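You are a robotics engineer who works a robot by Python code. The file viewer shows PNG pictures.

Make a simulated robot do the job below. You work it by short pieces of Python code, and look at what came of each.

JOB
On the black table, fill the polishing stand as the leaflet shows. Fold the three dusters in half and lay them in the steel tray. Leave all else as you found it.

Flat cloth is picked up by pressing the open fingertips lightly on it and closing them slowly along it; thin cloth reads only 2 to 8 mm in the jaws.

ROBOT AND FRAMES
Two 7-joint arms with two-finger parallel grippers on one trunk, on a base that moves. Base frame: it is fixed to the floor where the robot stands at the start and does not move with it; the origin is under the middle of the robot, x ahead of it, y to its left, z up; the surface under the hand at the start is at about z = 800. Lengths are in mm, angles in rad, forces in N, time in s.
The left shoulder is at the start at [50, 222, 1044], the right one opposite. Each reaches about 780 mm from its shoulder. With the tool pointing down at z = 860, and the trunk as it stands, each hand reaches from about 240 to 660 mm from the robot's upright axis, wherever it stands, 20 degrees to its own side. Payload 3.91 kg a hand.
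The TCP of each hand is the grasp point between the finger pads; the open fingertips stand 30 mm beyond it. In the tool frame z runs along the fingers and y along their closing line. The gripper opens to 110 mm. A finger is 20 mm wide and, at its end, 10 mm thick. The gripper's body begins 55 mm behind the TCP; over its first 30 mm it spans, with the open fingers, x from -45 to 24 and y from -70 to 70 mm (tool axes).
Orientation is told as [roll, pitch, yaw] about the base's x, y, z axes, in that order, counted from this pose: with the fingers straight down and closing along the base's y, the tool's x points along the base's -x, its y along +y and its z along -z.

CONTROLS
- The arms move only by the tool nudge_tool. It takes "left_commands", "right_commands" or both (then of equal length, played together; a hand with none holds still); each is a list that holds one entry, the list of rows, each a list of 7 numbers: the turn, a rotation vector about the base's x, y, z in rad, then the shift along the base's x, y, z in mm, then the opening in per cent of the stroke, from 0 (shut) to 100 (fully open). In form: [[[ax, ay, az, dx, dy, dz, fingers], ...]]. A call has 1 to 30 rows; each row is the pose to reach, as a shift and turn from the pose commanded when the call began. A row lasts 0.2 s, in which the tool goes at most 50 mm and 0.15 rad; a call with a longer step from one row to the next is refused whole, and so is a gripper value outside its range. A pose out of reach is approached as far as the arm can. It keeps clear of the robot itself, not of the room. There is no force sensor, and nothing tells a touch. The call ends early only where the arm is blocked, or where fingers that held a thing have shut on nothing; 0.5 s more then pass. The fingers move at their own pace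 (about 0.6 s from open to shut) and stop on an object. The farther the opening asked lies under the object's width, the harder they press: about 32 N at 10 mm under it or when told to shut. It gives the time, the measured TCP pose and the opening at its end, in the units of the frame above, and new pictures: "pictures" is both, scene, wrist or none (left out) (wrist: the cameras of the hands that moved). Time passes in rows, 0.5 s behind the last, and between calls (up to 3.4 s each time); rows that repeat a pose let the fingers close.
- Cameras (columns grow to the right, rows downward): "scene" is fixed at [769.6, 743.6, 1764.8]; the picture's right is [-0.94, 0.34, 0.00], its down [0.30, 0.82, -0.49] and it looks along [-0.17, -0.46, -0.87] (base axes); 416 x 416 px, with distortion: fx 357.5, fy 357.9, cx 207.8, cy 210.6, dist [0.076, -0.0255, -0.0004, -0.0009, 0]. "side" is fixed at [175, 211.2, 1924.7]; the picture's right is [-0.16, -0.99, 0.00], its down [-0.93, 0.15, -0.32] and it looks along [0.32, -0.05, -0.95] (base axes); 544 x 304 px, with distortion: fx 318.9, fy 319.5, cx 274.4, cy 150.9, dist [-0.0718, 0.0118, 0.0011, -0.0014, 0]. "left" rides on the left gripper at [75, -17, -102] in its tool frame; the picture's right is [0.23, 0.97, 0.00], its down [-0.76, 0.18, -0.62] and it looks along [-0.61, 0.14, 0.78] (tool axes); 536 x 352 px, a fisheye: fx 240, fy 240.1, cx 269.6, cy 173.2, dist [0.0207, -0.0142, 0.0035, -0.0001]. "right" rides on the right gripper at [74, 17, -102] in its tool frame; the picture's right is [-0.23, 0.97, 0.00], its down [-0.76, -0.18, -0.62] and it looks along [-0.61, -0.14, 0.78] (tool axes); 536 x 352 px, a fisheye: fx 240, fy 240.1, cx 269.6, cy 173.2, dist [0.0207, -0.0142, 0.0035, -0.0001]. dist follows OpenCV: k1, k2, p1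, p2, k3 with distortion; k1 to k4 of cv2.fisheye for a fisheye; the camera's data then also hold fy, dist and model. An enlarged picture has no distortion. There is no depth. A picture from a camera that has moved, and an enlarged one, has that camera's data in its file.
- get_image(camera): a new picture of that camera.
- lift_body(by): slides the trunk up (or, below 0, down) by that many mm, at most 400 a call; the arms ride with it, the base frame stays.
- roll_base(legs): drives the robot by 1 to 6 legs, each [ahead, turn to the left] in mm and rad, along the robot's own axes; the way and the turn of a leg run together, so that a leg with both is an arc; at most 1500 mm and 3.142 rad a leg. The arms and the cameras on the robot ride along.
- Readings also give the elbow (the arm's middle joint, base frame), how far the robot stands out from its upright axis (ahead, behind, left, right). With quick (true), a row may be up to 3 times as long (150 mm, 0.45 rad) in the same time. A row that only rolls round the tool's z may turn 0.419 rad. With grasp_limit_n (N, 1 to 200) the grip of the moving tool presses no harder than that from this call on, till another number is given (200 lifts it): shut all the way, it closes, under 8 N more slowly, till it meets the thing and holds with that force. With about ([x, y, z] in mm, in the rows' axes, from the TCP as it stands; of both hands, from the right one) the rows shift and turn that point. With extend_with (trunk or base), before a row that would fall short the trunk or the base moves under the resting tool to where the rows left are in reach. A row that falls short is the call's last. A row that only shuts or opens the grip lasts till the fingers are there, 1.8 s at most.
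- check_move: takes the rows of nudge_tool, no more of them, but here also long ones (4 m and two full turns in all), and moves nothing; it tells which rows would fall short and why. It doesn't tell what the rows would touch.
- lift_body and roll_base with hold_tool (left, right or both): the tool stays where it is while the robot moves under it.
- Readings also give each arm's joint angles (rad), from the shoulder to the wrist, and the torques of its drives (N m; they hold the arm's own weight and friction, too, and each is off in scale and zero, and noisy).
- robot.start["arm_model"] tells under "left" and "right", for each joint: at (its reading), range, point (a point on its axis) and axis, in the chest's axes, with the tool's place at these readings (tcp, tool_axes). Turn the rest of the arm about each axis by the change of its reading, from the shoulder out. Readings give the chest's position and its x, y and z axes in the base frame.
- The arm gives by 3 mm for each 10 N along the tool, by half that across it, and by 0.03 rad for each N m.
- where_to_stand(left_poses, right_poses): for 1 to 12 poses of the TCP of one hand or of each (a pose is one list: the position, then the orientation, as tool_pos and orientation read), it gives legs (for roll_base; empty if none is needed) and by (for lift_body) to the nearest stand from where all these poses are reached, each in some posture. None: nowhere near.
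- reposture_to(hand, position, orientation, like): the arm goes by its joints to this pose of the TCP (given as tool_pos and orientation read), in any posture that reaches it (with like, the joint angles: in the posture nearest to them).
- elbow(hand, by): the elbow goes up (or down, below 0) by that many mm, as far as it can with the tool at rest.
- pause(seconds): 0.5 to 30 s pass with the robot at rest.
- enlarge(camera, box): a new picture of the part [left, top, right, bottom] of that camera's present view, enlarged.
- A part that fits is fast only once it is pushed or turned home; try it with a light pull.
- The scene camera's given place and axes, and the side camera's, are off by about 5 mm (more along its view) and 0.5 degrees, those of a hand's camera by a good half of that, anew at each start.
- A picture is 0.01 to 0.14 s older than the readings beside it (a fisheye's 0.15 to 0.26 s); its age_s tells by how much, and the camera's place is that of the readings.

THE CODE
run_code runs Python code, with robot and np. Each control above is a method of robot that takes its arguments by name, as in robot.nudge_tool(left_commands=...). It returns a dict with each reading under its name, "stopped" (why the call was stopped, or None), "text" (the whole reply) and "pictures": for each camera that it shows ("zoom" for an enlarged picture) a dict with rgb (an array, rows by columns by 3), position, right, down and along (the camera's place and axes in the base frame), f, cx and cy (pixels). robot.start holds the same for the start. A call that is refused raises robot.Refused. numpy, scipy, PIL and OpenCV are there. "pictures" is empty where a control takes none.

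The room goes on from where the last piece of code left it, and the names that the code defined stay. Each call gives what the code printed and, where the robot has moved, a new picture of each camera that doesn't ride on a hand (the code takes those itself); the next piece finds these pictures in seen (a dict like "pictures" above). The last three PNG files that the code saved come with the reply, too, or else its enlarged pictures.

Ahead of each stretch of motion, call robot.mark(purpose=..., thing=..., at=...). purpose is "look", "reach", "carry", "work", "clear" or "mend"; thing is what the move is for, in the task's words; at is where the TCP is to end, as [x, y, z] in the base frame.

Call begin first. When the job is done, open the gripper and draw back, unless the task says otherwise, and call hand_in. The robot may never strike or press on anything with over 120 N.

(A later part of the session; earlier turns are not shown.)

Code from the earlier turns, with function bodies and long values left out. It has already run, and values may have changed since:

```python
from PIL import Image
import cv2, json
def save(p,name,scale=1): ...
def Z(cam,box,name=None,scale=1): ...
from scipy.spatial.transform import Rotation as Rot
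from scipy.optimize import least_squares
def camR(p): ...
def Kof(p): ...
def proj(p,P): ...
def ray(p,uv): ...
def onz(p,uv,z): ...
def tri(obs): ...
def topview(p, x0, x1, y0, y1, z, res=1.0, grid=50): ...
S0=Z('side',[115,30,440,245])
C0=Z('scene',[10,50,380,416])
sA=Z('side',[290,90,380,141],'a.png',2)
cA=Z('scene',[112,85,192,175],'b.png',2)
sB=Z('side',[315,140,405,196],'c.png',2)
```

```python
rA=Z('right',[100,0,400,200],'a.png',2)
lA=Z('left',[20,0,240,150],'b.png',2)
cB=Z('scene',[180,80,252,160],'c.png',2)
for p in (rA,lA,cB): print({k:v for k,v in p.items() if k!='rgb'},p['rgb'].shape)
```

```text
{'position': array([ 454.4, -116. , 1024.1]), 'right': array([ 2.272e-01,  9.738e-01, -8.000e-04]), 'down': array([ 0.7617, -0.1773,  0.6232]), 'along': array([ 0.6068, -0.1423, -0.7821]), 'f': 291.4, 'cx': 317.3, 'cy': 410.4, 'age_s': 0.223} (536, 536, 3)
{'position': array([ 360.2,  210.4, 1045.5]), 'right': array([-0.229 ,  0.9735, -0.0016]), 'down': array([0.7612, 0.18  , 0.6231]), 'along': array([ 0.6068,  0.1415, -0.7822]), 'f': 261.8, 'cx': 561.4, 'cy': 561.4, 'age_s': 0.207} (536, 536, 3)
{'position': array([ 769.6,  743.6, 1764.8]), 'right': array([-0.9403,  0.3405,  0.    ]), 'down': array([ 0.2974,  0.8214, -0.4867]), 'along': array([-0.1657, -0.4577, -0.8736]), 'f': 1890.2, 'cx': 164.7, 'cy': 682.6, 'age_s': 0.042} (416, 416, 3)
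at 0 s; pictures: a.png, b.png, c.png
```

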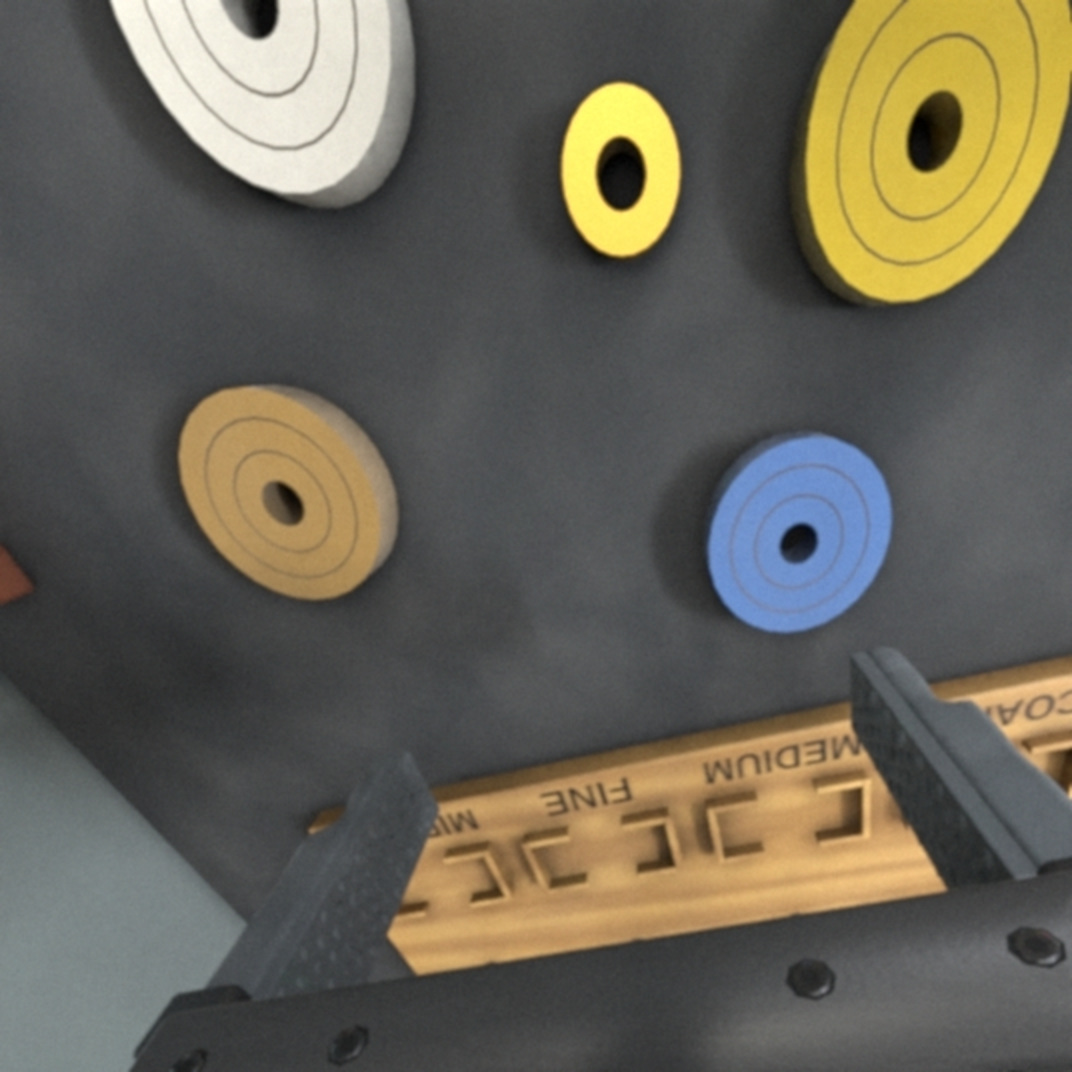

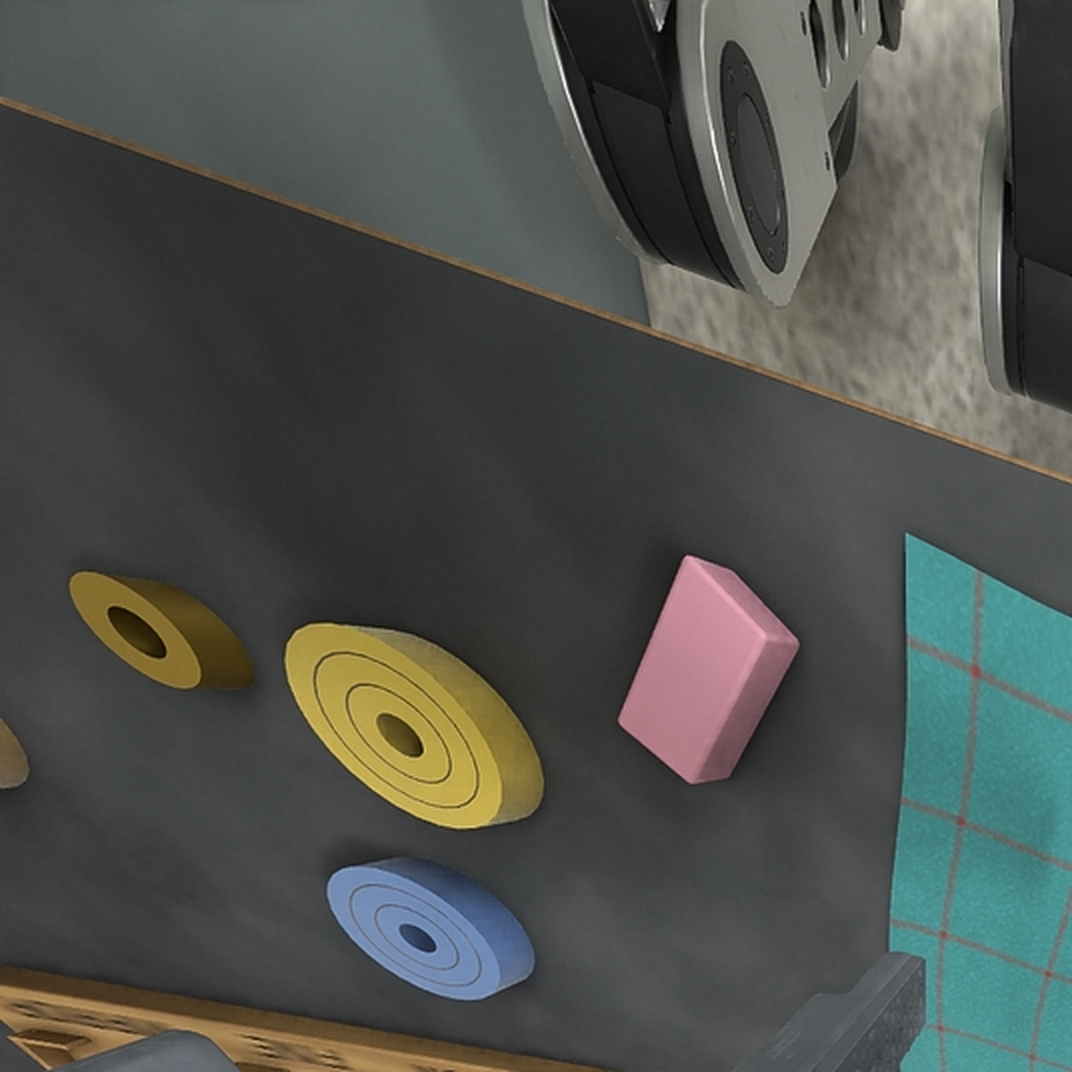

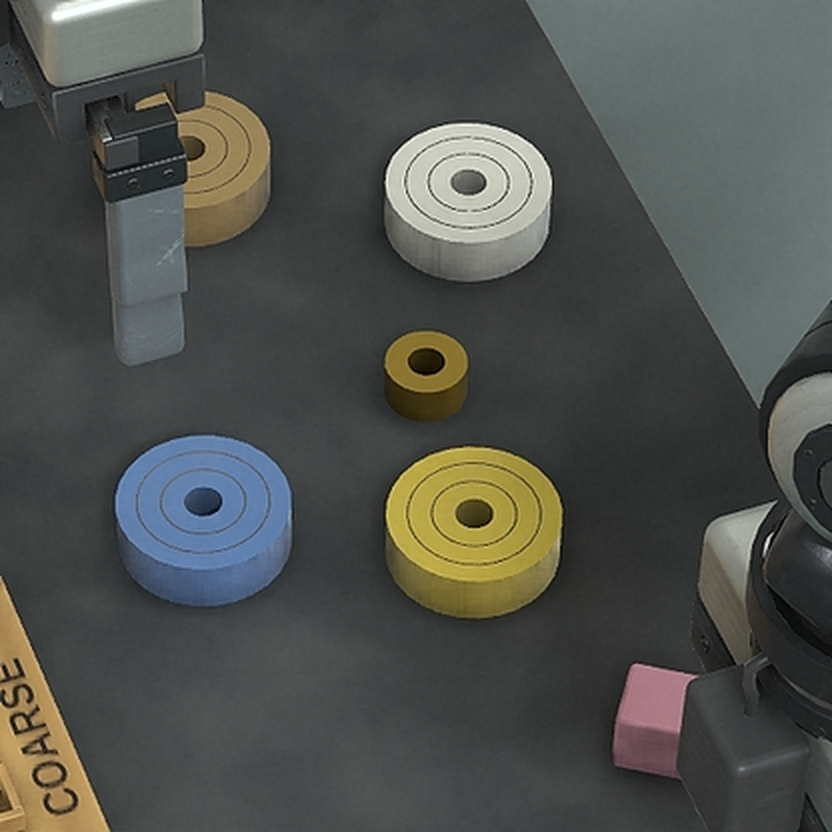

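```python
from scipy.ndimage import map_coordinates, gaussian_filter
def h2(u,v,s=2): return [(u+0.5)/s-0.5,(v+0.5)/s-0.5]
def sample(p,P,sig=0.6):
    uv=proj(p,P); im=p['rgb'].astype(float)
    out=np.stack([map_coordinates(gaussian_filter(im[:,:,c],sig),[uv[:,1],uv[:,0]],order=1,cval=np.nan) for c in range(3)],1)
    return out
def fitcirc(p,c,r,dr=2.5,n=72,it=3,mode='edge',angs=None,R=np.eye(3),fixr=False):
    c=np.array(c,float).copy()
    for k in range(it):
        a=np.linspace(0,2*np.pi,n,endpoint=False) if angs is None else np.array(angs)
        rs=np.arange(r-dr,r+dr+1e-6,0.05)
        D=np.stack([np.cos(a),np.sin(a),0*a],1)@R.T
        P=c+D[:,None,:]*rs[None,:,None]
        v=sample(p,P.reshape(-1,3)).reshape(len(a),len(rs),3)
        ok=~np.isnan(v).any((1,2)); v=np.nan_to_num(v)
        v=gaussian_filter(v,(0,3,0),mode='nearest')
        if mode=='edge': g=np.linalg.norm(np.gradient(v,axis=1),axis=2)
        else:
            s=v.sum(2); g=gaussian_filter(s,(0,25),mode='nearest')-s
        i=g[:,4:-4].argmax(1)+4; rr=rs[i]
        pts=np.stack([np.cos(a)*rr,np.sin(a)*rr],1)[ok]
        f=lambda q: np.hypot(pts[:,0]-q[0],pts[:,1]-q[1])-(r if fixr else q[2])
        s=least_squares(f,[0,0,r],loss='cauchy',f_scale=0.15)
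        c+=R@np.array([s.x[0],s.x[1],0]); 
        if not fixr: r=s.x[2]
        dr=max(dr*0.7,1.2)
    return c,r,float(np.median(np.abs(s.fun)))
obs={'blue':[(sB,h2(272,128)),(cB,h2(203,501)),(rA,h2(798,543)),(lA,h2(417,937))],
 'yellow':[(sB,h2(219,375)),(cB,h2(474,513)),(rA,h2(935,130)),(lA,h2(400,736))],
 'ring1':[(sB,h2(436,377)),(cB,h2(426,361)),(rA,h2(621,173)),(lA,h2(136,632))],
 'white':[(sB,h2(677,466)),(cB,h2(469,182))],
 'tan':[(sB,h2(755,195)),(rA,h2(283,502))]}
for k,o in obs.items():
    X,e=tri(o); print(k,X.round(1),e)
    for p,uv in o:
        c=onz(p,uv,X[2])[0]
        c2,r,e=fitcirc(p,c,6.3); 
        c3,r3,e3=fitcirc(p,c2,14.5 if k=='ring1' else 14,mode='edge' if k=='ring1' else 'line')
        c4,r4,e4=fitcirc(p,c2,30) if k!='ring1' else (c3,r3,e3)
        print('   ',c2.round(2),round(r,2),round(e,2),'|',c3.round(2),round(r3,2),round(e3,2),'|',c4.round(2),round(r4,2),round(e4,2))
```

```text
blue [513.9 -74.8 812.8] [2.93, 3.77, 0.88, 4.31]
    [514.08 -71.66 812.81] 6.28 0.07 | [514.04 -71.66 812.81] 14.0 0.04 | [514.01 -71.66 812.81] 29.11 0.08
    [517.21 -76.81 812.81] 6.28 0.08 | [517.23 -76.96 812.81] 13.92 0.08 | [517.17 -76.78 812.81] 29.05 0.09
    [514.58 -73.93 812.81] 6.16 0.08 | [514.48 -74.03 812.81] 14.4 0.07 | [514.52 -74.01 812.81] 30.15 0.09
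    [510.43 -76.69 812.81] 6.34 0.13 | [510.45 -76.74 812.81] 14.09 0.12 | [510.49 -76.74 812.81] 29.4 0.16
yellow [431.  -38.  814.2] [2.8, 4.91, 1.44, 3.74]
    [431.58 -35.39 814.2 ] 6.25 0.07 | [431.56 -35.35 814.2 ] 13.93 0.07 | [431.61 -35.38 814.2 ] 29.07 0.07
    [435.34 -40.36 814.2 ] 6.23 0.08 | [435.32 -40.47 814.2 ] 13.91 0.08 | [435.38 -40.33 814.2 ] 29.0 0.08
    [429.91 -37.69 814.2 ] 6.26 0.07 | [429.93 -37.78 814.2 ] 14.29 0.02 | [429.93 -37.74 814.2 ] 29.93 0.06
    [427.19 -38.71 814.2 ] 6.35 0.08 | [427.14 -38.69 814.2 ] 13.99 0.07 | [427.19 -38.7  814.2 ] 29.13 0.12
ring1 [ 420.1 -111.1  809.1] [3.51, 5.01, 1.6, 3.92]
    [ 420.8  -107.64  809.13] 6.27 0.07 | [ 420.82 -107.61  809.13] 14.09 0.07 | [ 420.82 -107.61  809.13] 14.09 0.07
    [ 424.7  -113.26  809.13] 6.26 0.07 | [ 424.7  -113.21  809.13] 14.02 0.08 | [ 424.7  -113.21  809.13] 14.02 0.08
    [ 418.73 -111.59  809.13] 6.22 0.03 | [ 418.79 -111.63  809.13] 14.74 0.07 | [ 418.79 -111.63  809.13] 14.74 0.07
    [ 416.47 -112.21  809.13] 6.32 0.07 | [ 416.5  -112.24  809.13] 14.13 0.08 | [ 416.5  -112.24  809.13] 14.13 0.08
white [ 380.5 -180.2  812.8] [3.3, 3.3]
    [ 378.08 -177.82  812.84] 6.25 0.07 | [ 378.07 -177.79  812.84] 13.97 0.07 | [ 378.07 -177.76  812.84] 29.13 0.1
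    [ 382.56 -183.6   812.84] 6.26 0.08 | [ 382.5  -183.64  812.84] 13.93 0.08 | [ 382.51 -183.67  812.84] 29.02 0.08
tan [ 461.9 -222.9  830.3] [2.49, 2.49]
    [ 460.22 -220.72  830.34] 6.21 0.07 | [ 460.24 -220.73  830.34] 13.74 0.07 | [ 460.25 -220.72  830.34] 28.65 0.07
    [ 463.75 -225.7   830.34] 5.79 0.07 | [ 463.74 -225.59  830.34] 13.26 0.03 | [ 463.76 -225.67  830.34] 27.79 0.07
at 0 s; pictures: none, as the robot has not moved
```

```python
import io,contextlib
FULL={}
def full(cam):
    FULL[cam]=robot.get_image(camera=cam)['pictures'][cam]; FULL[cam]['cam']=cam; return FULL[cam]
for c in ('side','scene','left','right'): full(c)
def zoomat(cam,P,rad,minpx=None,fresh=False):
    p=full(cam) if fresh else FULL[cam]
    P=np.array(P,float)
    Q=P+np.array([[a,b,c] for a in(-1,1) for b in(-1,1) for c in (-0.3,0.3)])*rad
    uv=proj(p,Q); H,W=p['rgb'].shape[:2]
    lo=uv.min(0);hi=uv.max(0); c=(lo+hi)/2
    w=max(hi[0]-lo[0],W/6.);h=max(hi[1]-lo[1],H/6.)
    box=[max(0,c[0]-w/2),max(0,c[1]-h/2),min(W,c[0]+w/2),min(H,c[1]+h/2)]
    z=robot.enlarge(camera=cam,box=[int(round(b)) for b in box])['pictures']['zoom']; z['cam']=cam
    return z
def patch(p,c,half,res):
    n=int(round(half/res)); g=np.arange(-n,n+1)*res
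    Y,X=np.meshgrid(g,g); P=np.stack([c[0]+X.ravel(),c[1]+Y.ravel(),np.full(X.size,c[2])],1)
    uv=proj(p,P).astype(np.float32)
    src=cv2.GaussianBlur(p['rgb'],(0,0),0.6)
    return cv2.remap(src,uv[:,0].reshape(X.shape),uv[:,1].reshape(X.shape),cv2.INTER_LINEAR).astype(np.float32)
def match(p0,p1,c,half=14,srch=12,res=0.25,c1=None,feat=None):
    c1=np.array(c if c1 is None else c1,float)
    a=patch(p0,c,half,res); b=patch(p1,c1,half+srch,res)
    def f(im):
        im=np.log(im+15) ; im=gaussian_filter(im,(0.6/res,0.6/res,0))-gaussian_filter(im,(3/res,3/res,0)); return im.astype(np.float32)
    m=cv2.matchTemplate(f(b),f(a),cv2.TM_CCOEFF_NORMED)
    i,j=np.unravel_index(m.argmax(),m.shape)
    if min(i,j)<1 or i>=m.shape[0]-1 or j>=m.shape[1]-1: return None,0
    di=0.5*(m[i-1,j]-m[i+1,j])/(m[i-1,j]-2*m[i,j]+m[i+1,j]); dj=0.5*(m[i,j-1]-m[i,j+1])/(m[i,j-1]-2*m[i,j]+m[i,j+1])
    n=(m.shape[0]-1)/2
    return c1+np.array([(i+di-n)*res,(j+dj-n)*res,0]),float(m[i,j])
cT=zoomat('scene',[475,250,801],140); cY=zoomat('scene',[470,545,801],140); cO=zoomat('scene',[767,545,801],140)
ims=[topview(cT,330,620,105,395,801,0.8),topview(cY,330,620,400,690,801,0.8),topview(cO,622,912,400,690,801,0.8)]
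save(np.hstack(ims),'a.png')
```

```text
at 0 s; pictures: a.png
```

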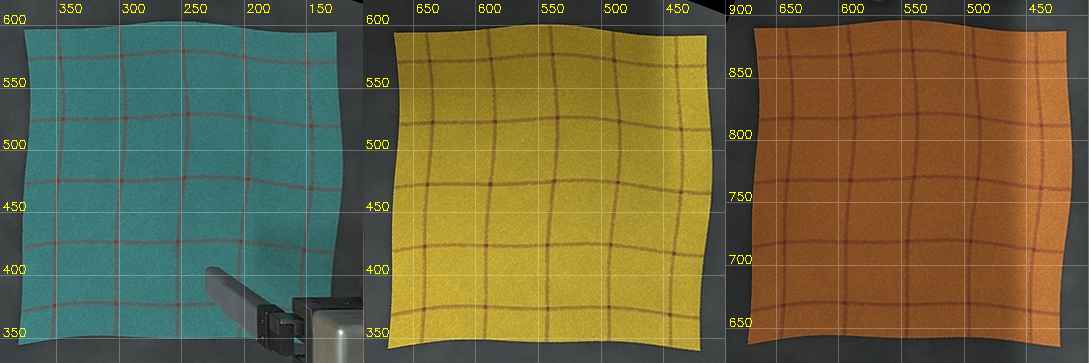

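```python
OBS=[]  # (point id, pic(no rgb), uv, sigma_px, stand)
def strip(p): return {k:v for k,v in p.items() if k!='rgb'}
def addobs(pid,p,P=None,uv=None,smm=0.3,stand=0):
    if uv is None: uv=proj(p,P)[0]
    OBS.append(dict(id=pid,p=strip(p),uv=np.array(uv,float),smm=smm,stand=stand,cam=p['cam']))
sB['cam']='side';cB['cam']='scene';rA['cam']='right';lA['cam']='left';sA['cam']='side';cA['cam']='scene'
for k,o in obs.items():
    for p,uv in o:
        c=onz(p,uv,819)[0]; c2,r,e=fitcirc(p,c,6.25)
        c3,r3,e3=fitcirc(p,c2,14,mode='edge' if k=='ring1' else 'line')
        addobs(k,p,(c2+c3)/2,smm=0.15)
pts={}
for nm,(x0,y0) in dict(T=(375,150),Y=(370,445),O=(667,445)).items():
    for i in (0,2,4):
        for j in (0,1,2,3,4):
            pts[f'{nm}{i}{j}']=np.array([x0+50*i,y0+49*j,801.])
Ls=[Z('left',b) for b in ([170,0,330,130],[270,20,430,180],[170,90,330,200],[380,50,530,230])]
for p in Ls:p['cam']='left'
Rs=[Z('right',[440,0,536,120])]; Rs[0]['cam']='right'
def inside(p,c,r):
    uv=proj(p,c+np.array([[a,b,0] for a in(-r,r) for b in(-r,r)])); H,W=p['rgb'].shape[:2]
    d=(c-np.array(p['position']))@np.array(p['along'])
    return d>0 and (uv>0).all() and (uv[:,0]<W).all() and (uv[:,1]<H).all()
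Ss={n:[zoomat('side',c,75) for c in cs] for n,cs in dict(T=[[420,200,801],[540,200,801],[540,310,801],[420,310,801]],Y=[[420,490,801],[540,490,801],[540,610,801],[420,610,801]],O=[[710,490,801],[830,490,801],[830,610,801],[710,610,801]]).items()}
Cs=dict(T=cT,Y=cY,O=cO)
for k,c in pts.items():
    p0=Cs[k[0]]; got=[]
    for group in (Ss[k[0]],Ls,Rs):
        best=(None,0,None)
        for p in group:
            if inside(p,c,26):
                X,s=match(p0,p,c)
                if s>best[1]: best=(X,s,p)
        if best[1]>0.75: got.append(best)
    if got:
        addobs(k,p0,c)
        for X,s,p in got: addobs(k,p,X)
        print(k,[(p['cam'],(X-c)[:2].round(1).tolist(),round(s,2)) for X,s,p in got])
for k,c in dict(S1=[596,0,815],S2=[596,-25,815],S3=[596,-80,815],S4=[596,-175,815],S5=[596,-100,815]).items():
    c=np.array(c,float); got=[]
    for p in (sA,rA):
        if inside(p,c,15):
            X,s=match(cA,p,c,half=8,srch=10)
            print(k,p['cam'],None if X is None else (X-c).round(1),s)
            if s>0.7: got.append((X,p))
    if got:
        addobs(k,cA,c)
        for X,p in got: addobs(k,p,X)
```

```text
T02 [('side', [-3.5, 4.5], 0.96), ('left', [-7.9, 0.9], 0.98)]
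T03 [('side', [-3.0, 4.5], 0.97), ('left', [-7.5, 0.5], 0.98)]
T04 [('side', [-2.6, 4.5], 0.89), ('left', [-7.1, 0.1], 0.97)]
T20 [('left', [-9.2, 1.4], 0.9)]
T21 [('left', [-9.4, 0.6], 0.96)]
T22 [('left', [-9.0, 0.1], 0.96)]
T23 [('left', [-8.4, 0.1], 0.97)]
T40 [('side', [-3.9, 2.6], 0.96), ('left', [-9.5, 0.8], 0.95), ('right', [-4.5, -0.6], 0.96)]
T41 [('left', [-9.2, 0.4], 0.95), ('right', [-4.4, -0.9], 0.95)]
T42 [('left', [-8.8, 0.2], 0.96)]
T43 [('left', [-8.5, -0.1], 0.97)]
T44 [('side', [-1.8, 3.0], 0.98), ('left', [-8.5, -0.9], 0.8)]
Y00 [('left', [-6.3, -0.6], 0.96)]
Y01 [('left', [-6.0, -1.4], 0.94)]
Y02 [('side', [-0.3, 5.1], 0.93), ('left', [-5.5, -1.4], 0.95)]
Y03 [('side', [0.0, 5.0], 0.93), ('left', [-5.3, -2.3], 0.84)]
Y04 [('side', [0.5, 5.0], 0.94), ('left', [-4.9, -2.7], 0.8)]
Y20 [('side', [-1.4, 4.1], 0.92), ('left', [-7.3, -1.1], 0.94)]
Y21 [('side', [-1.1, 4.0], 0.93), ('left', [-7.2, -2.1], 0.92)]
Y22 [('side', [-0.7, 4.0], 0.94), ('left', [-6.8, -2.7], 0.9)]
Y23 [('side', [-0.2, 4.0], 0.95), ('left', [-6.5, -3.2], 0.85)]
Y24 [('side', [0.5, 4.2], 0.94), ('left', [-5.9, -3.1], 0.78)]
Y40 [('side', [-1.0, 3.5], 0.93)]
Y41 [('side', [-0.8, 3.3], 0.94)]
Y42 [('side', [-0.3, 3.4], 0.94)]
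Y43 [('side', [0.2, 3.4], 0.95)]
Y44 [('side', [0.7, 3.5], 0.96)]
O00 [('side', [-0.9, 2.5], 0.93)]
O01 [('side', [-0.5, 2.6], 0.94)]
O02 [('side', [-0.0, 2.7], 0.94)]
O03 [('side', [0.4, 2.7], 0.94)]
O04 [('side', [1.1, 2.9], 0.96)]
O20 [('side', [-0.8, 1.7], 0.95)]
O21 [('side', [-0.3, 1.8], 0.95)]
O22 [('side', [-0.1, 1.7], 0.96)]
O23 [('side', [0.6, 1.8], 0.97)]
O24 [('side', [1.2, 2.0], 0.96)]
O40 [('side', [-0.4, 1.2], 0.94)]
O41 [('side', [-0.0, 1.2], 0.95)]
O42 [('side', [0.4, 1.3], 0.95)]
O43 [('side', [0.9, 1.3], 0.96)]
O44 [('side', [1.4, 1.4], 0.95)]
S1 side [-4.9  2.7  0. ] 0.7775783538818359
S1 right [-4.8 -0.2  0. ] 0.6208975315093994
S2 side [-4.9  2.5  0. ] 0.807062029838562
S2 right None 0
S3 side [-5.4  2.4  0. ] 0.8828011751174927
S3 right [-4.3 -1.4  0. ] 0.7721295952796936
S4 side None 0
S4 right [-4.  -3.5  0. ] 0.8399008512496948
S5 side [-5.5  2.4  0. ] 0.71876060962677
S5 right [-4.6 -1.8  0. ] 0.7797574400901794
at 0 s; pictures: 056_zoom.png, 057_zoom.png, 058_zoom.png
```

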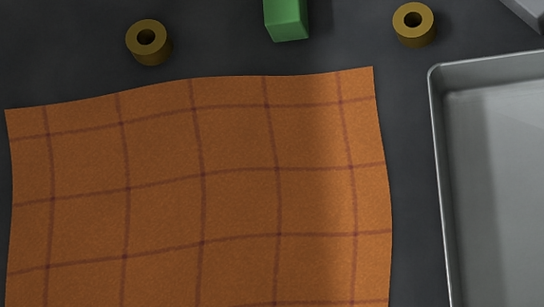

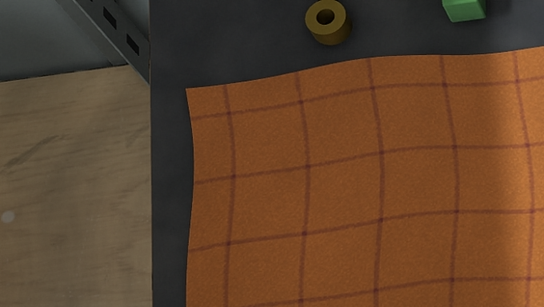

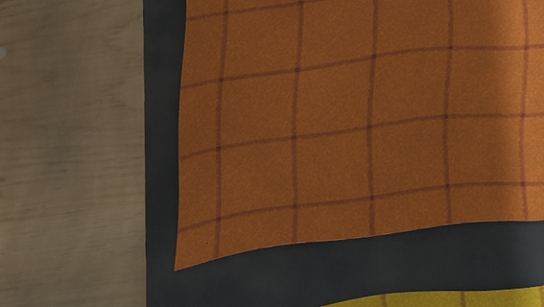

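```python
R0=np.diag([-1.,1,-1])
def toolR(o): return Rot.from_euler('xyz',o).as_matrix()@R0
def rpy(R): return Rot.from_matrix(R@R0.T).as_euler('xyz')
ST=robot.start
def pose(r,h): return np.array(r[h+'_tool_pos'],float),toolR(r[h+'_orientation'])
def draw(p,segs,scale=2,pts=(),col=(255,0,0)):
    im=np.array(Image.fromarray(p['rgb']).resize((p['rgb'].shape[1]*scale,p['rgb'].shape[0]*scale),Image.LANCZOS))
    f=lambda uv: ((uv+0.5)*scale-0.5)
    for s in segs:
        uv=f(proj(p,s)); cv2.polylines(im,[np.round(uv*16).astype(np.int32)],False,col,1,cv2.LINE_AA,4)
    for q in pts:
        uv=f(proj(p,q)[0]); cv2.circle(im,tuple(np.round(uv*16).astype(int).tolist()),40,(0,255,0),1,cv2.LINE_AA,4)
    return im
def fingersegs(t,R,w):
    segs=[]
    for s in(-1,1):
        for y in (w/2,w/2+10):
            segs.append(t+np.array([[-10,s*y,0],[-10,s*y,30],[10,s*y,30],[10,s*y,0]])@R.T)
    return segs
ims=[];FZ={}
for h in('left','right'):
    t,R=pose(ST,h); row=[]
    for s in(-1,1):
        z=zoomat(h,t+R@np.array([0,s*58,15]),18); FZ[h,s]=z
        row.append(draw(z,fingersegs(t,R,110),1))
    ims.append(np.hstack(row))
save(np.vstack(ims),'a.png')
ims=[]
for h,s in(('left',1),('right',1)):
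    t,R=pose(ST,h); z=zoomat('scene',t+R@np.array([0,s*58,0]),30); FZ['scene',h]=z; ims.append(draw(z,fingersegs(t,R,110),2))
save(np.hstack(ims),'b.png')
t,R=pose(ST,'right'); z=zoomat('side',t+R@np.array([0,58,0]),30); FZ['side','right']=z; save(draw(z,fingersegs(t,R,110),2),'c.png')
```

```text
at 0 s; pictures: a.png, b.png, c.png
```

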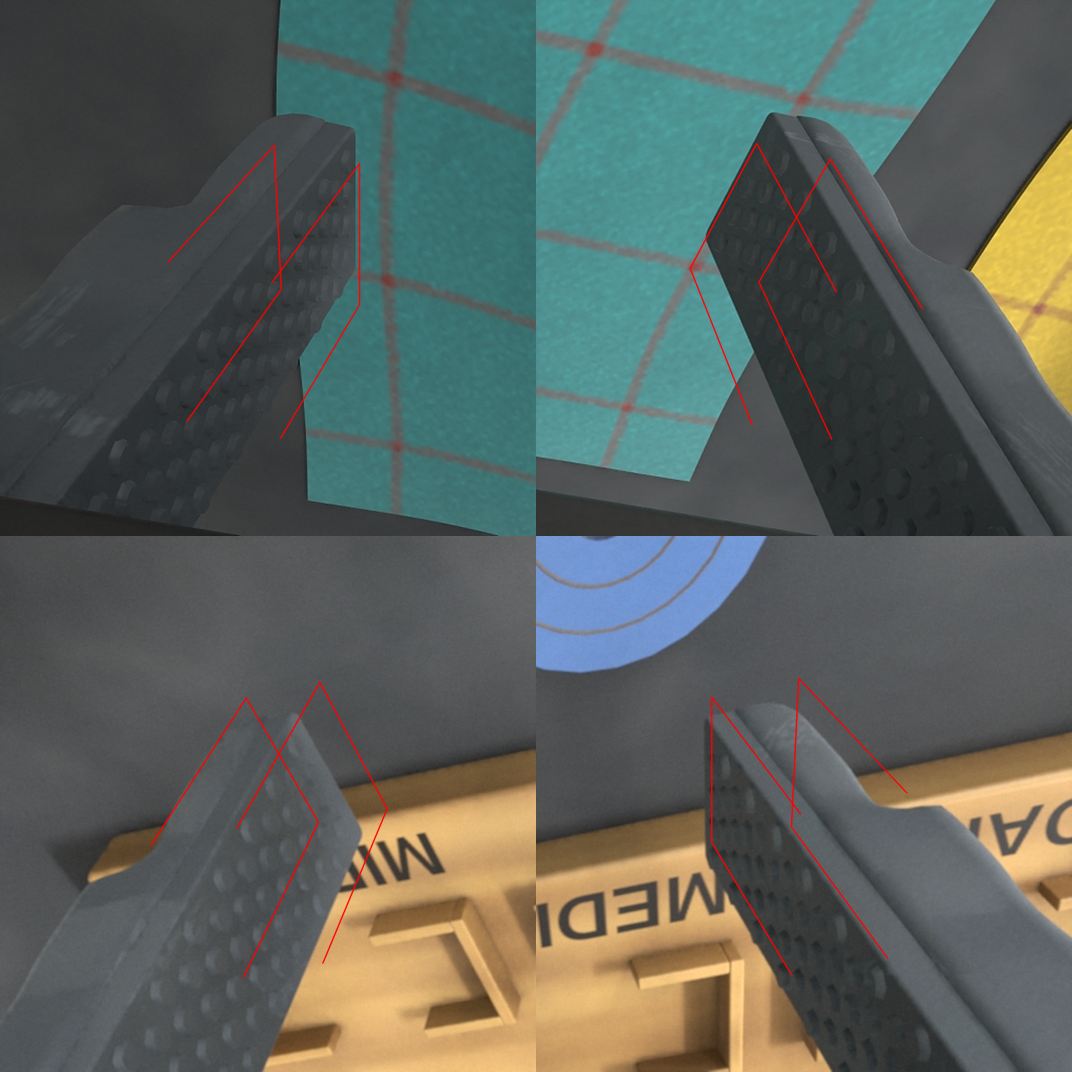

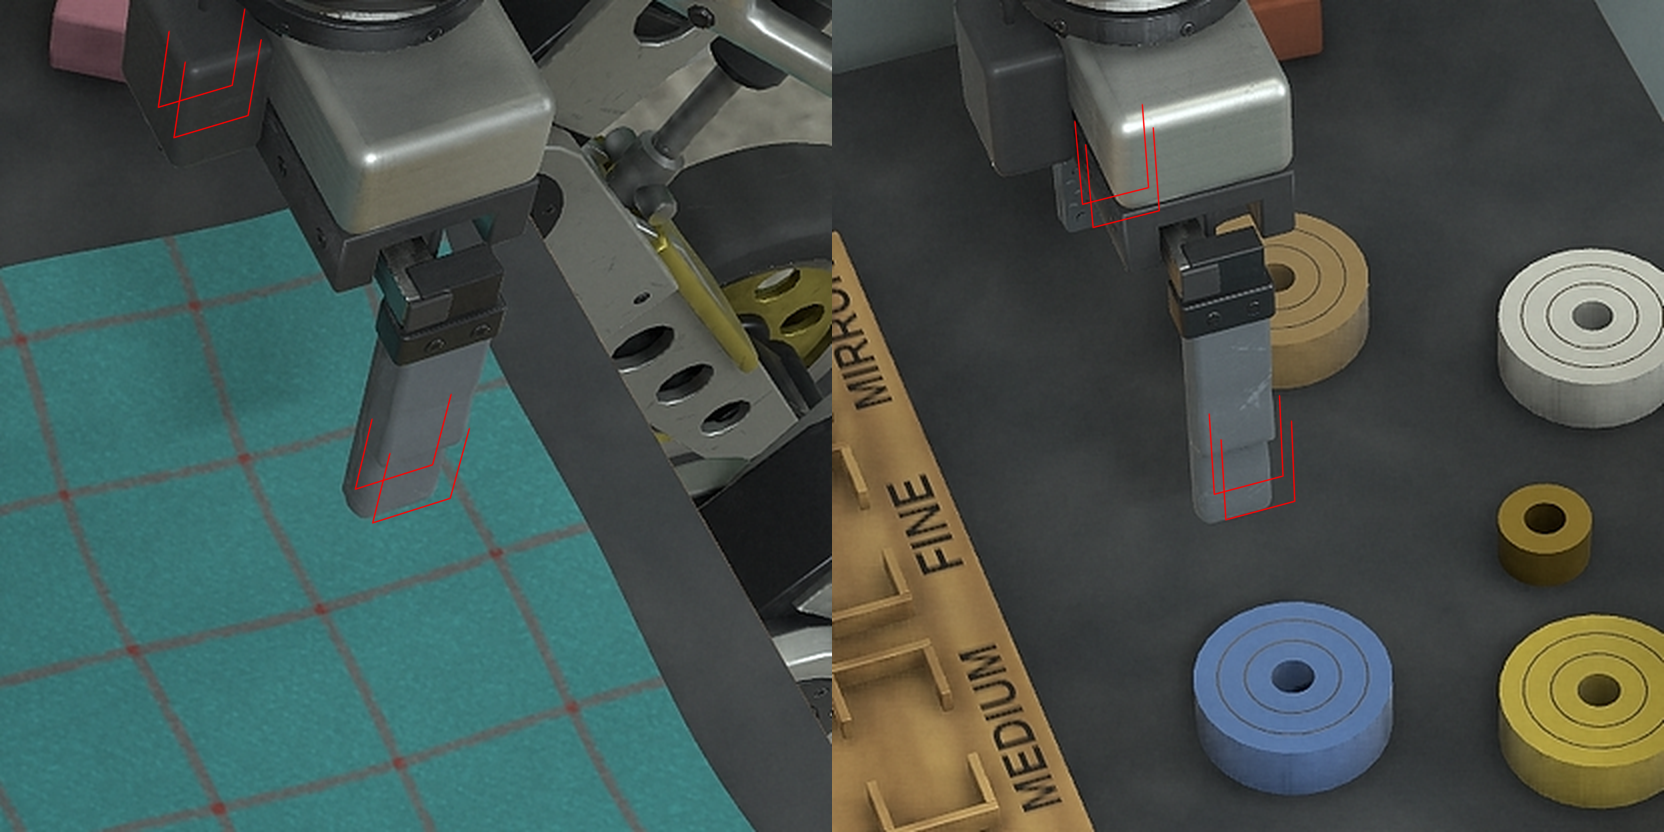

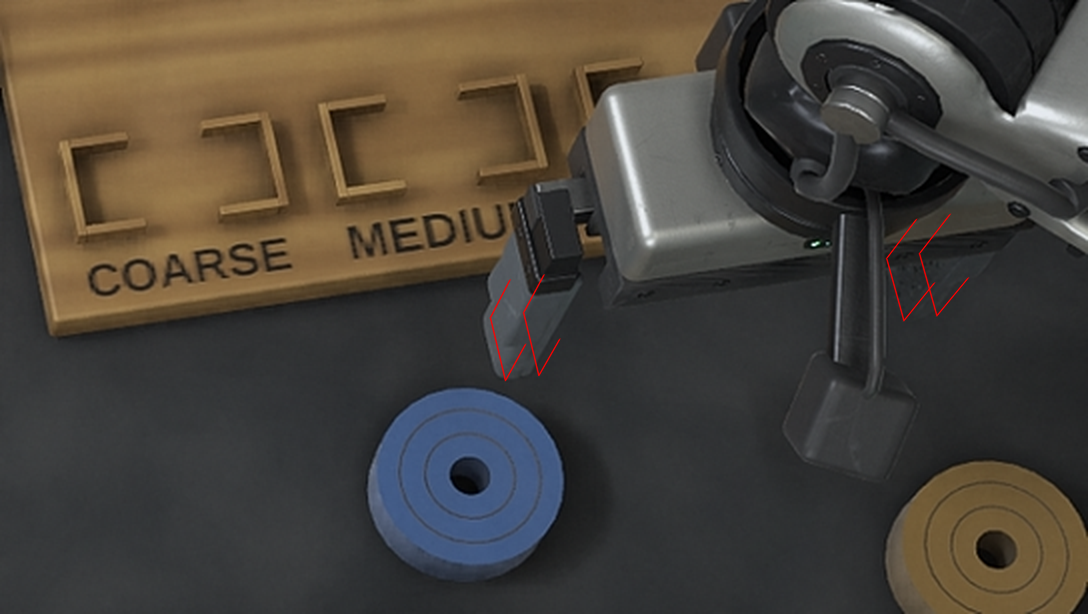

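```python
KNOWN=[]  # known 3D points
def addknown(p,uv,P,smm,stand=0): KNOWN.append(dict(p=strip(p),uv=np.array(uv,float),P=np.array(P,float),smm=smm,cam=p['cam'],stand=stand))
for (h,s),(n,f) in {('left',-1):((355,126),(355,271)),('left',1):((235,111),(169,236)),('right',-1):((294,175),(363,299)),('right',1):((169,180),(170,324))}.items():
    t,R=pose(ST,h)
    addknown(FZ[h,s],n,t+R@np.array([10,s*55,30]),0.4); addknown(FZ[h,s],f,t+R@np.array([-10,s*55,30]),0.4)
t,R=pose(ST,'left'); addknown(FZ['scene','left'],h2(396,510),t+R@np.array([0,63.8,28.8]),1.0)
t,R=pose(ST,'right'); addknown(FZ['scene','right'],h2(1237-832,516),t+R@np.array([0,63.8,28.8]),1.0)
addknown(FZ['side','right'],h2(529,377),t+R@np.array([10,55,30]),1.0)
CAMS=['side','scene','left','right']
CAL={c:np.zeros(6) for c in CAMS}
SOFF={0:np.zeros(3)}
def corr(p,cam=None,q=None):
    cam=cam or p['cam']; q=CAL[cam] if q is None else q
    R=camR(p); o=dict(p)
    R2=Rot.from_rotvec(q[:3]).as_matrix()@R
    o['right'],o['down'],o['along']=R2; o['position']=np.array(p['position'])+q[3:]@R; o['cam']=cam
    return o
def camray(p,uv):
    return ray(p,uv)[0]@camR(p).T
def BA(verbose=True,planes={'T':801.5,'Y':801.5,'O':801.5}):
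    ids=sorted({o['id'] for o in OBS}); ids=[i for i in ids if sum(o['id']==i for o in OBS)>1]
    ob=[o for o in OBS if o['id'] in ids]
    X0=np.array([tri([(corr(o['p']),o['uv']) for o in ob if o['id']==i])[0] for i in ids])
    stands=sorted({o['stand'] for o in ob+KNOWN}-{0})
    allo=ob+KNOWN
    for o in allo:
        if 'd' not in o: o['d']=camray(o['p'],o['uv']); o['R']=camR(o['p'])
    D=np.array([o['d'] for o in allo]); RR=np.array([o['R'] for o in allo]); PP=np.array([o['p']['position'] for o in allo],float)
    ci=np.array([CAMS.index(o['cam']) for o in allo]); sg=np.array([o['smm'] for o in allo])
    pi=np.array([ids.index(o['id']) for o in ob]); KP=np.array([o['P'] for o in KNOWN])
    si=np.array([0 if o['stand']==0 else 1+stands.index(o['stand']) for o in allo])
    ishand=ci>=2; isk=np.arange(len(allo))>=len(ob)
    cl=[k for k,i in enumerate(ids) if len(i)==3 and i[0] in 'TYO' and i[1].isdigit()]
    wh=[k for k,i in enumerate(ids) if i in('blue','yellow','white','tan')]
    ns=len(stands)
    def unpack(x): return x[:24].reshape(4,6),np.vstack([np.zeros((1,3)),x[24:24+3*ns].reshape(-1,3)]),x[24+3*ns:-1].reshape(-1,3),x[-1]
    def app(S,P,sign=1):
        c=np.array([150,200,0]);Q=P-c; a=S[:,2]*1e-3*sign
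        return P+np.stack([sign*S[:,0]-a*Q[:,1],sign*S[:,1]+a*Q[:,0],0*a],1)
    def res(x,full=False):
        Q,S,X,zc=unpack(x)
        P=np.vstack([X[pi],KP])
        # world <-> told frame of a stand: world = told + S
        m=(ishand&~isk); P[m]=app(S[si[m]],P[m],-1)
        m=(~ishand&isk); P[m]=app(S[si[m]],P[m],1)
        c=np.einsum('nij,nj->ni',RR,P-PP)-Q[ci,3:]
        Rc=Rot.from_rotvec(Q[:,:3]*1e-3).as_matrix()[ci]
        c=np.einsum('nij,nj->ni',Rc,c)
        e=c-D*(c*D).sum(1,keepdims=True)
        if full: return e
        pr=np.concatenate([(Q[:2,:3]/6).ravel(),(Q[:2,3:]/np.array([4,4,7])).ravel(),(Q[2:,:3]/4).ravel(),(Q[2:,3:]/2.5).ravel(),(S[1:]/np.array([5,5,10])).ravel()])
        r=(e/sg[:,None]).ravel(); r=np.sign(r)*np.sqrt(2*4*(np.sqrt(1+r*r/4)-1)+1e-12)
        return np.concatenate([r,pr,(X[cl,2]-zc)/0.4,[(zc-801.5)/3],(X[wh,2]-X[wh,2].mean())/0.1])
    Q0=np.array([CAL[c] for c in CAMS]).copy(); Q0[:,:3]*=1e3
    x0=np.concatenate([Q0.ravel(),np.array([SOFF.get(s,np.zeros(3)) for s in stands]).ravel(),X0.ravel(),[801.5]])
    s=least_squares(res,x0,method='lm')
    Q,S,X,zc=unpack(s.x); cov=np.linalg.inv(s.jac.T@s.jac); sd=np.sqrt(np.diag(cov))
    for k,c in enumerate(CAMS): CAL[c]=np.concatenate([Q[k,:3]*1e-3,Q[k,3:]])
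    for k,st in enumerate(stands): SOFF[st]=S[k+1]
    e=np.linalg.norm(res(s.x,True),axis=1)
    if verbose:
        for k,c in enumerate(CAMS): print(c,Q[k].round(2),'sd',sd[6*k:6*k+6].round(2),'rms',np.sqrt((e[ci==k]**2).mean()).round(2))
        print('cloth z',round(zc,2),'+-',sd[-1].round(2),'stands',{s_:SOFF[s_].round(2) for s_ in stands})
        print('worst',[(allo[k].get('id','known'),allo[k]['cam'],e[k].round(2)) for k in np.argsort(-e/sg)[:6]])
    global PT,PSD
    PT=dict(zip(ids,X)); PSD=dict(zip(ids,sd[24+3*ns:-1].reshape(-1,3)))
BA()
for k in PT:
    if k[0] not in 'TYO': print(k,PT[k].round(1),PSD[k].round(2))
```

```text
side [ 1.68 -0.5   1.35  1.94 -1.43  2.6 ] sd [1.19 1.22 0.92 1.47 1.39 1.07] rms 0.19
scene [-2.14 -4.52 -5.75 -1.65  2.21  1.65] sd [0.85 1.34 1.08 1.57 1.09 1.28] rms 0.55
left [-2.54 -0.65 -1.37 -1.05  4.17  2.36] sd [1.56 0.9  0.78 0.26 0.32 0.41] rms 0.19
right [ 1.78 -2.7  -6.49  1.38 -3.57  2.85] sd [2.73 1.52 1.12 0.33 0.46 0.43] rms 0.2
cloth z 799.46 +- 0.56 stands {}
worst [('known', 'scene', np.float64(2.98)), ('known', 'scene', np.float64(2.59)), ('known', 'left', np.float64(0.56)), ('known', 'left', np.float64(0.5)), ('known', 'left', np.float64(0.49)), ('S5', 'right', np.float64(0.36))]
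S1 [5.908e+02 4.000e-01 8.140e+02] [0.43 0.4  0.76]
S2 [590.6 -24.7 814.1] [0.43 0.41 0.76]
S3 [590.2 -79.7 814. ] [0.44 0.31 0.6 ]
S4 [ 589.5 -175.2  813.9] [0.51 0.44 0.67]
S5 [590.  -99.8 813.8] [0.45 0.32 0.62]
blue [512.6 -72.9 815.9] [0.33 0.24 0.48]
ring1 [ 419.9 -108.9  811.8] [0.32 0.28 0.51]
tan [ 463.8 -228.2  815.9] [0.39 0.4  0.49]
white [ 377.4 -178.7  815.9] [0.37 0.38 0.49]
yellow [430.8 -37.1 815.9] [0.29 0.25 0.48]
at 0 s; pictures: none, as the robot has not moved
```

```python
ims=[]
for h,s in(('left',1),('right',1)):
    t,R=pose(ST,h); z=FZ['scene',h]; ims.append(draw(corr(z),fingersegs(t,R,110),4)[600:1200,500:1100])
t,R=pose(ST,'right'); z=FZ['side','right']; ims.append(draw(corr(z),fingersegs(t,R,110),4)[300:900,800:1400])
save(np.hstack(ims),'b.png')
ims=[]
for h in('left','right'):
    t,R=pose(ST,h); ims.append(np.hstack([draw(corr(FZ[h,s]),fingersegs(t,R,110),1) for s in(-1,1)]))
save(np.vstack(ims),'a.png')
```

```text
at 0 s; pictures: b.png, a.png
```

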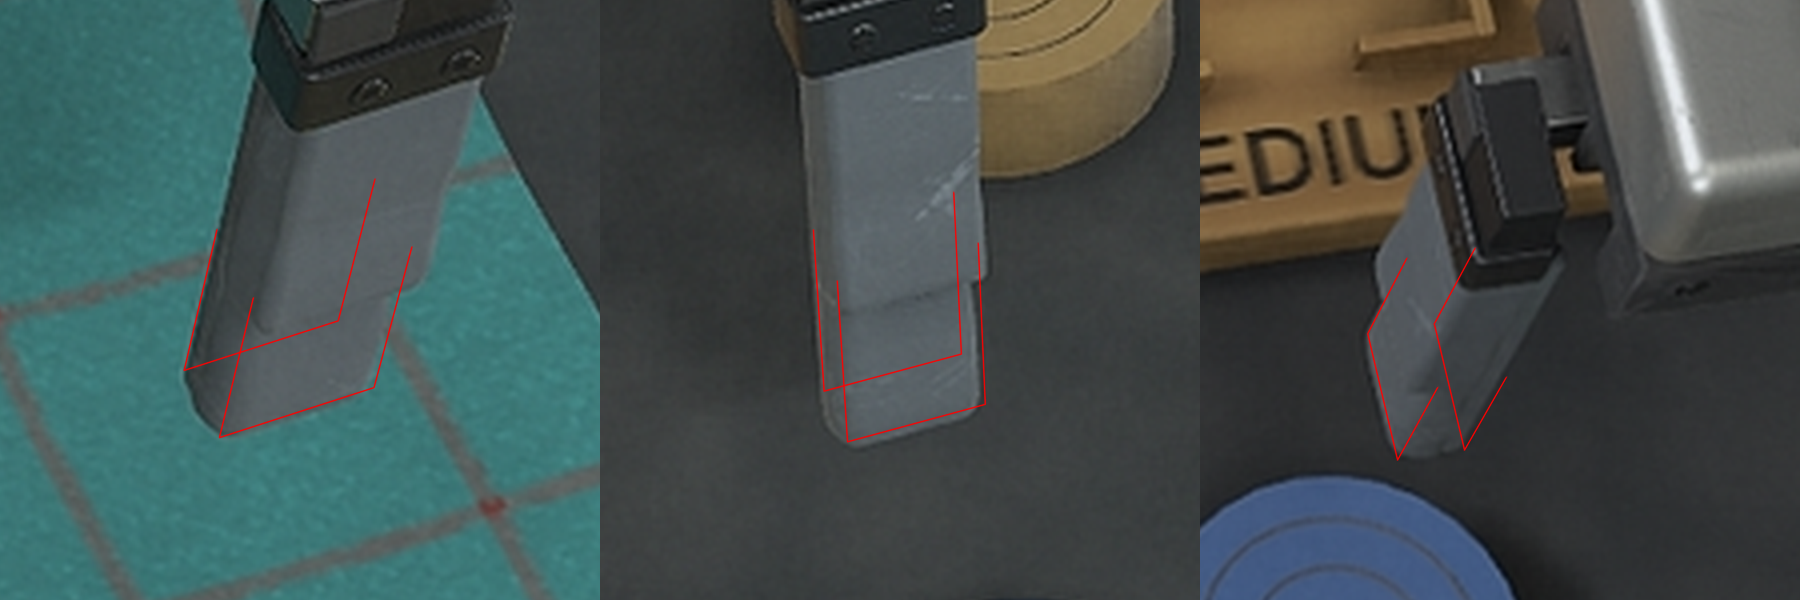

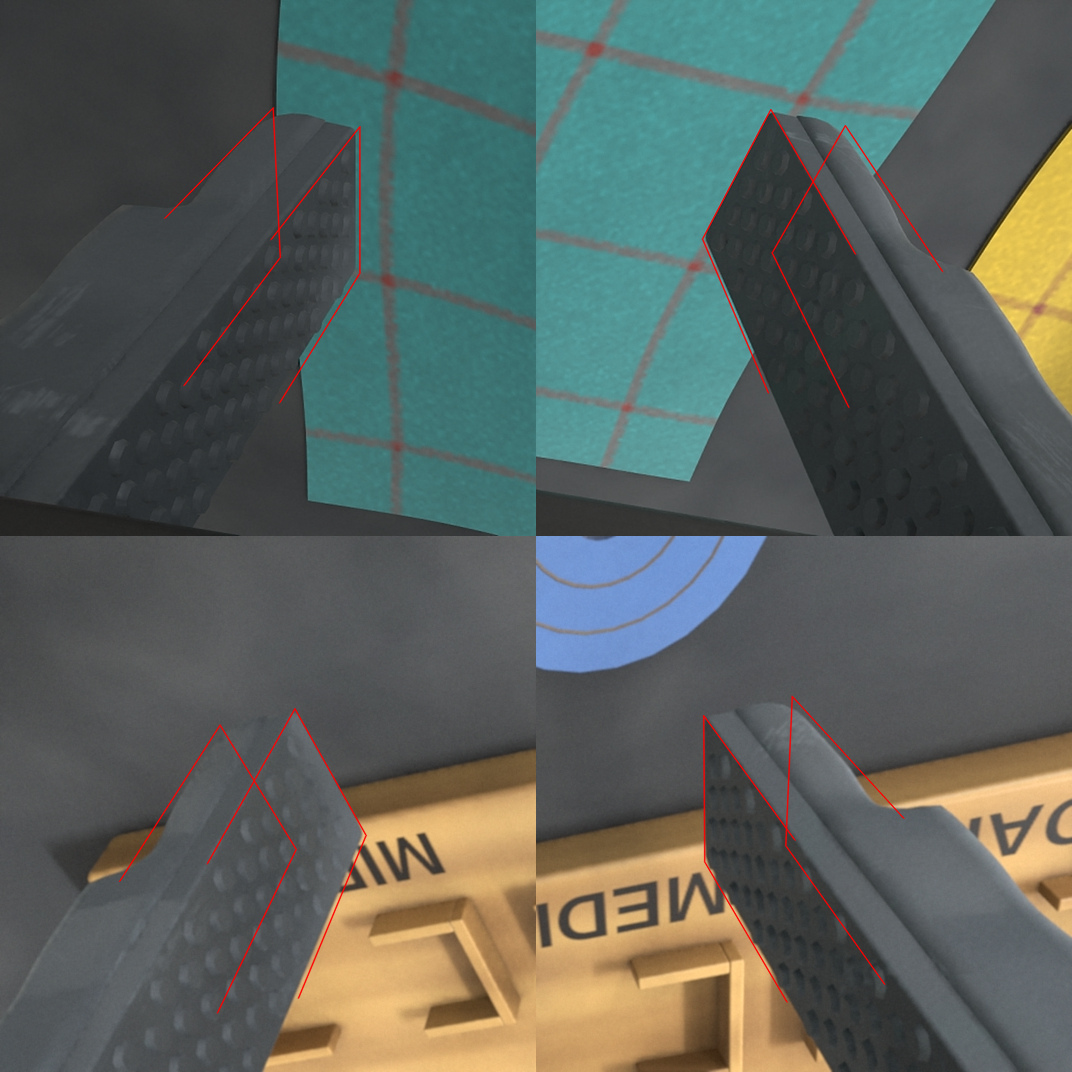

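```python
for o in KNOWN:
    if o['cam'] in('left','right'):
        t,R=pose(ST,o['cam']); q=(o['P']-t)@R; q[1]=np.sign(q[1])*55.5; o['P']=t+R@q
    elif o['cam']=='scene':
        o['P']=o['P']+np.array([0,0.8,-0.8])
BA()
for k in PT:
    if k[0] not in 'TYO': print(k,PT[k].round(1),PSD[k].round(2))
def ZC(cam,box,name=None,scale=2):
    p=Z(cam,box,name,scale); p['cam']=cam; return p
k1=ZC('scene',[260,60,416,250],'a.png')
k2=ZC('side',[255,215,395,304],'b.png')
k3=ZC('left',[60,0,480,60],'c.png')
```

```text
side [ 1.73 -0.51  1.33  2.   -1.32  1.96] sd [1.19 1.22 0.91 1.46 1.39 1.05] rms 0.18
scene [-2.29 -4.69 -5.71 -1.38  1.8   1.31] sd [0.85 1.34 1.07 1.57 1.07 1.25] rms 0.23
left [-2.53 -0.66 -1.38 -0.98  4.35  1.45] sd [1.56 0.89 0.78 0.25 0.31 0.39] rms 0.14
right [ 2.22 -2.44 -6.39  1.44 -3.49  1.83] sd [2.73 1.51 1.12 0.33 0.46 0.42] rms 0.15
cloth z 800.31 +- 0.53 stands {}
worst [('known', 'scene', np.float64(1.23)), ('S5', 'right', np.float64(0.35)), ('known', 'side', np.float64(1.06)), ('known', 'left', np.float64(0.4)), ('known', 'scene', np.float64(0.95)), ('T40', 'side', np.float64(0.26))]
S1 [5.903e+02 4.000e-01 8.149e+02] [0.41 0.4  0.75]
S2 [590.1 -24.7 814.9] [0.42 0.41 0.74]
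S3 [589.7 -79.6 814.9] [0.43 0.31 0.58]
S4 [ 589.  -175.1  814.8] [0.5  0.44 0.65]
S5 [589.5 -99.7 814.7] [0.44 0.32 0.6 ]
blue [512.1 -72.8 816.8] [0.32 0.23 0.46]
ring1 [ 419.5 -108.8  812.7] [0.31 0.28 0.49]
tan [ 463.3 -228.1  816.8] [0.39 0.39 0.47]
white [ 377.  -178.6  816.8] [0.37 0.38 0.47]
yellow [430.3 -37.  816.8] [0.28 0.24 0.46]
at 0 s; pictures: a.png, b.png, c.png
```

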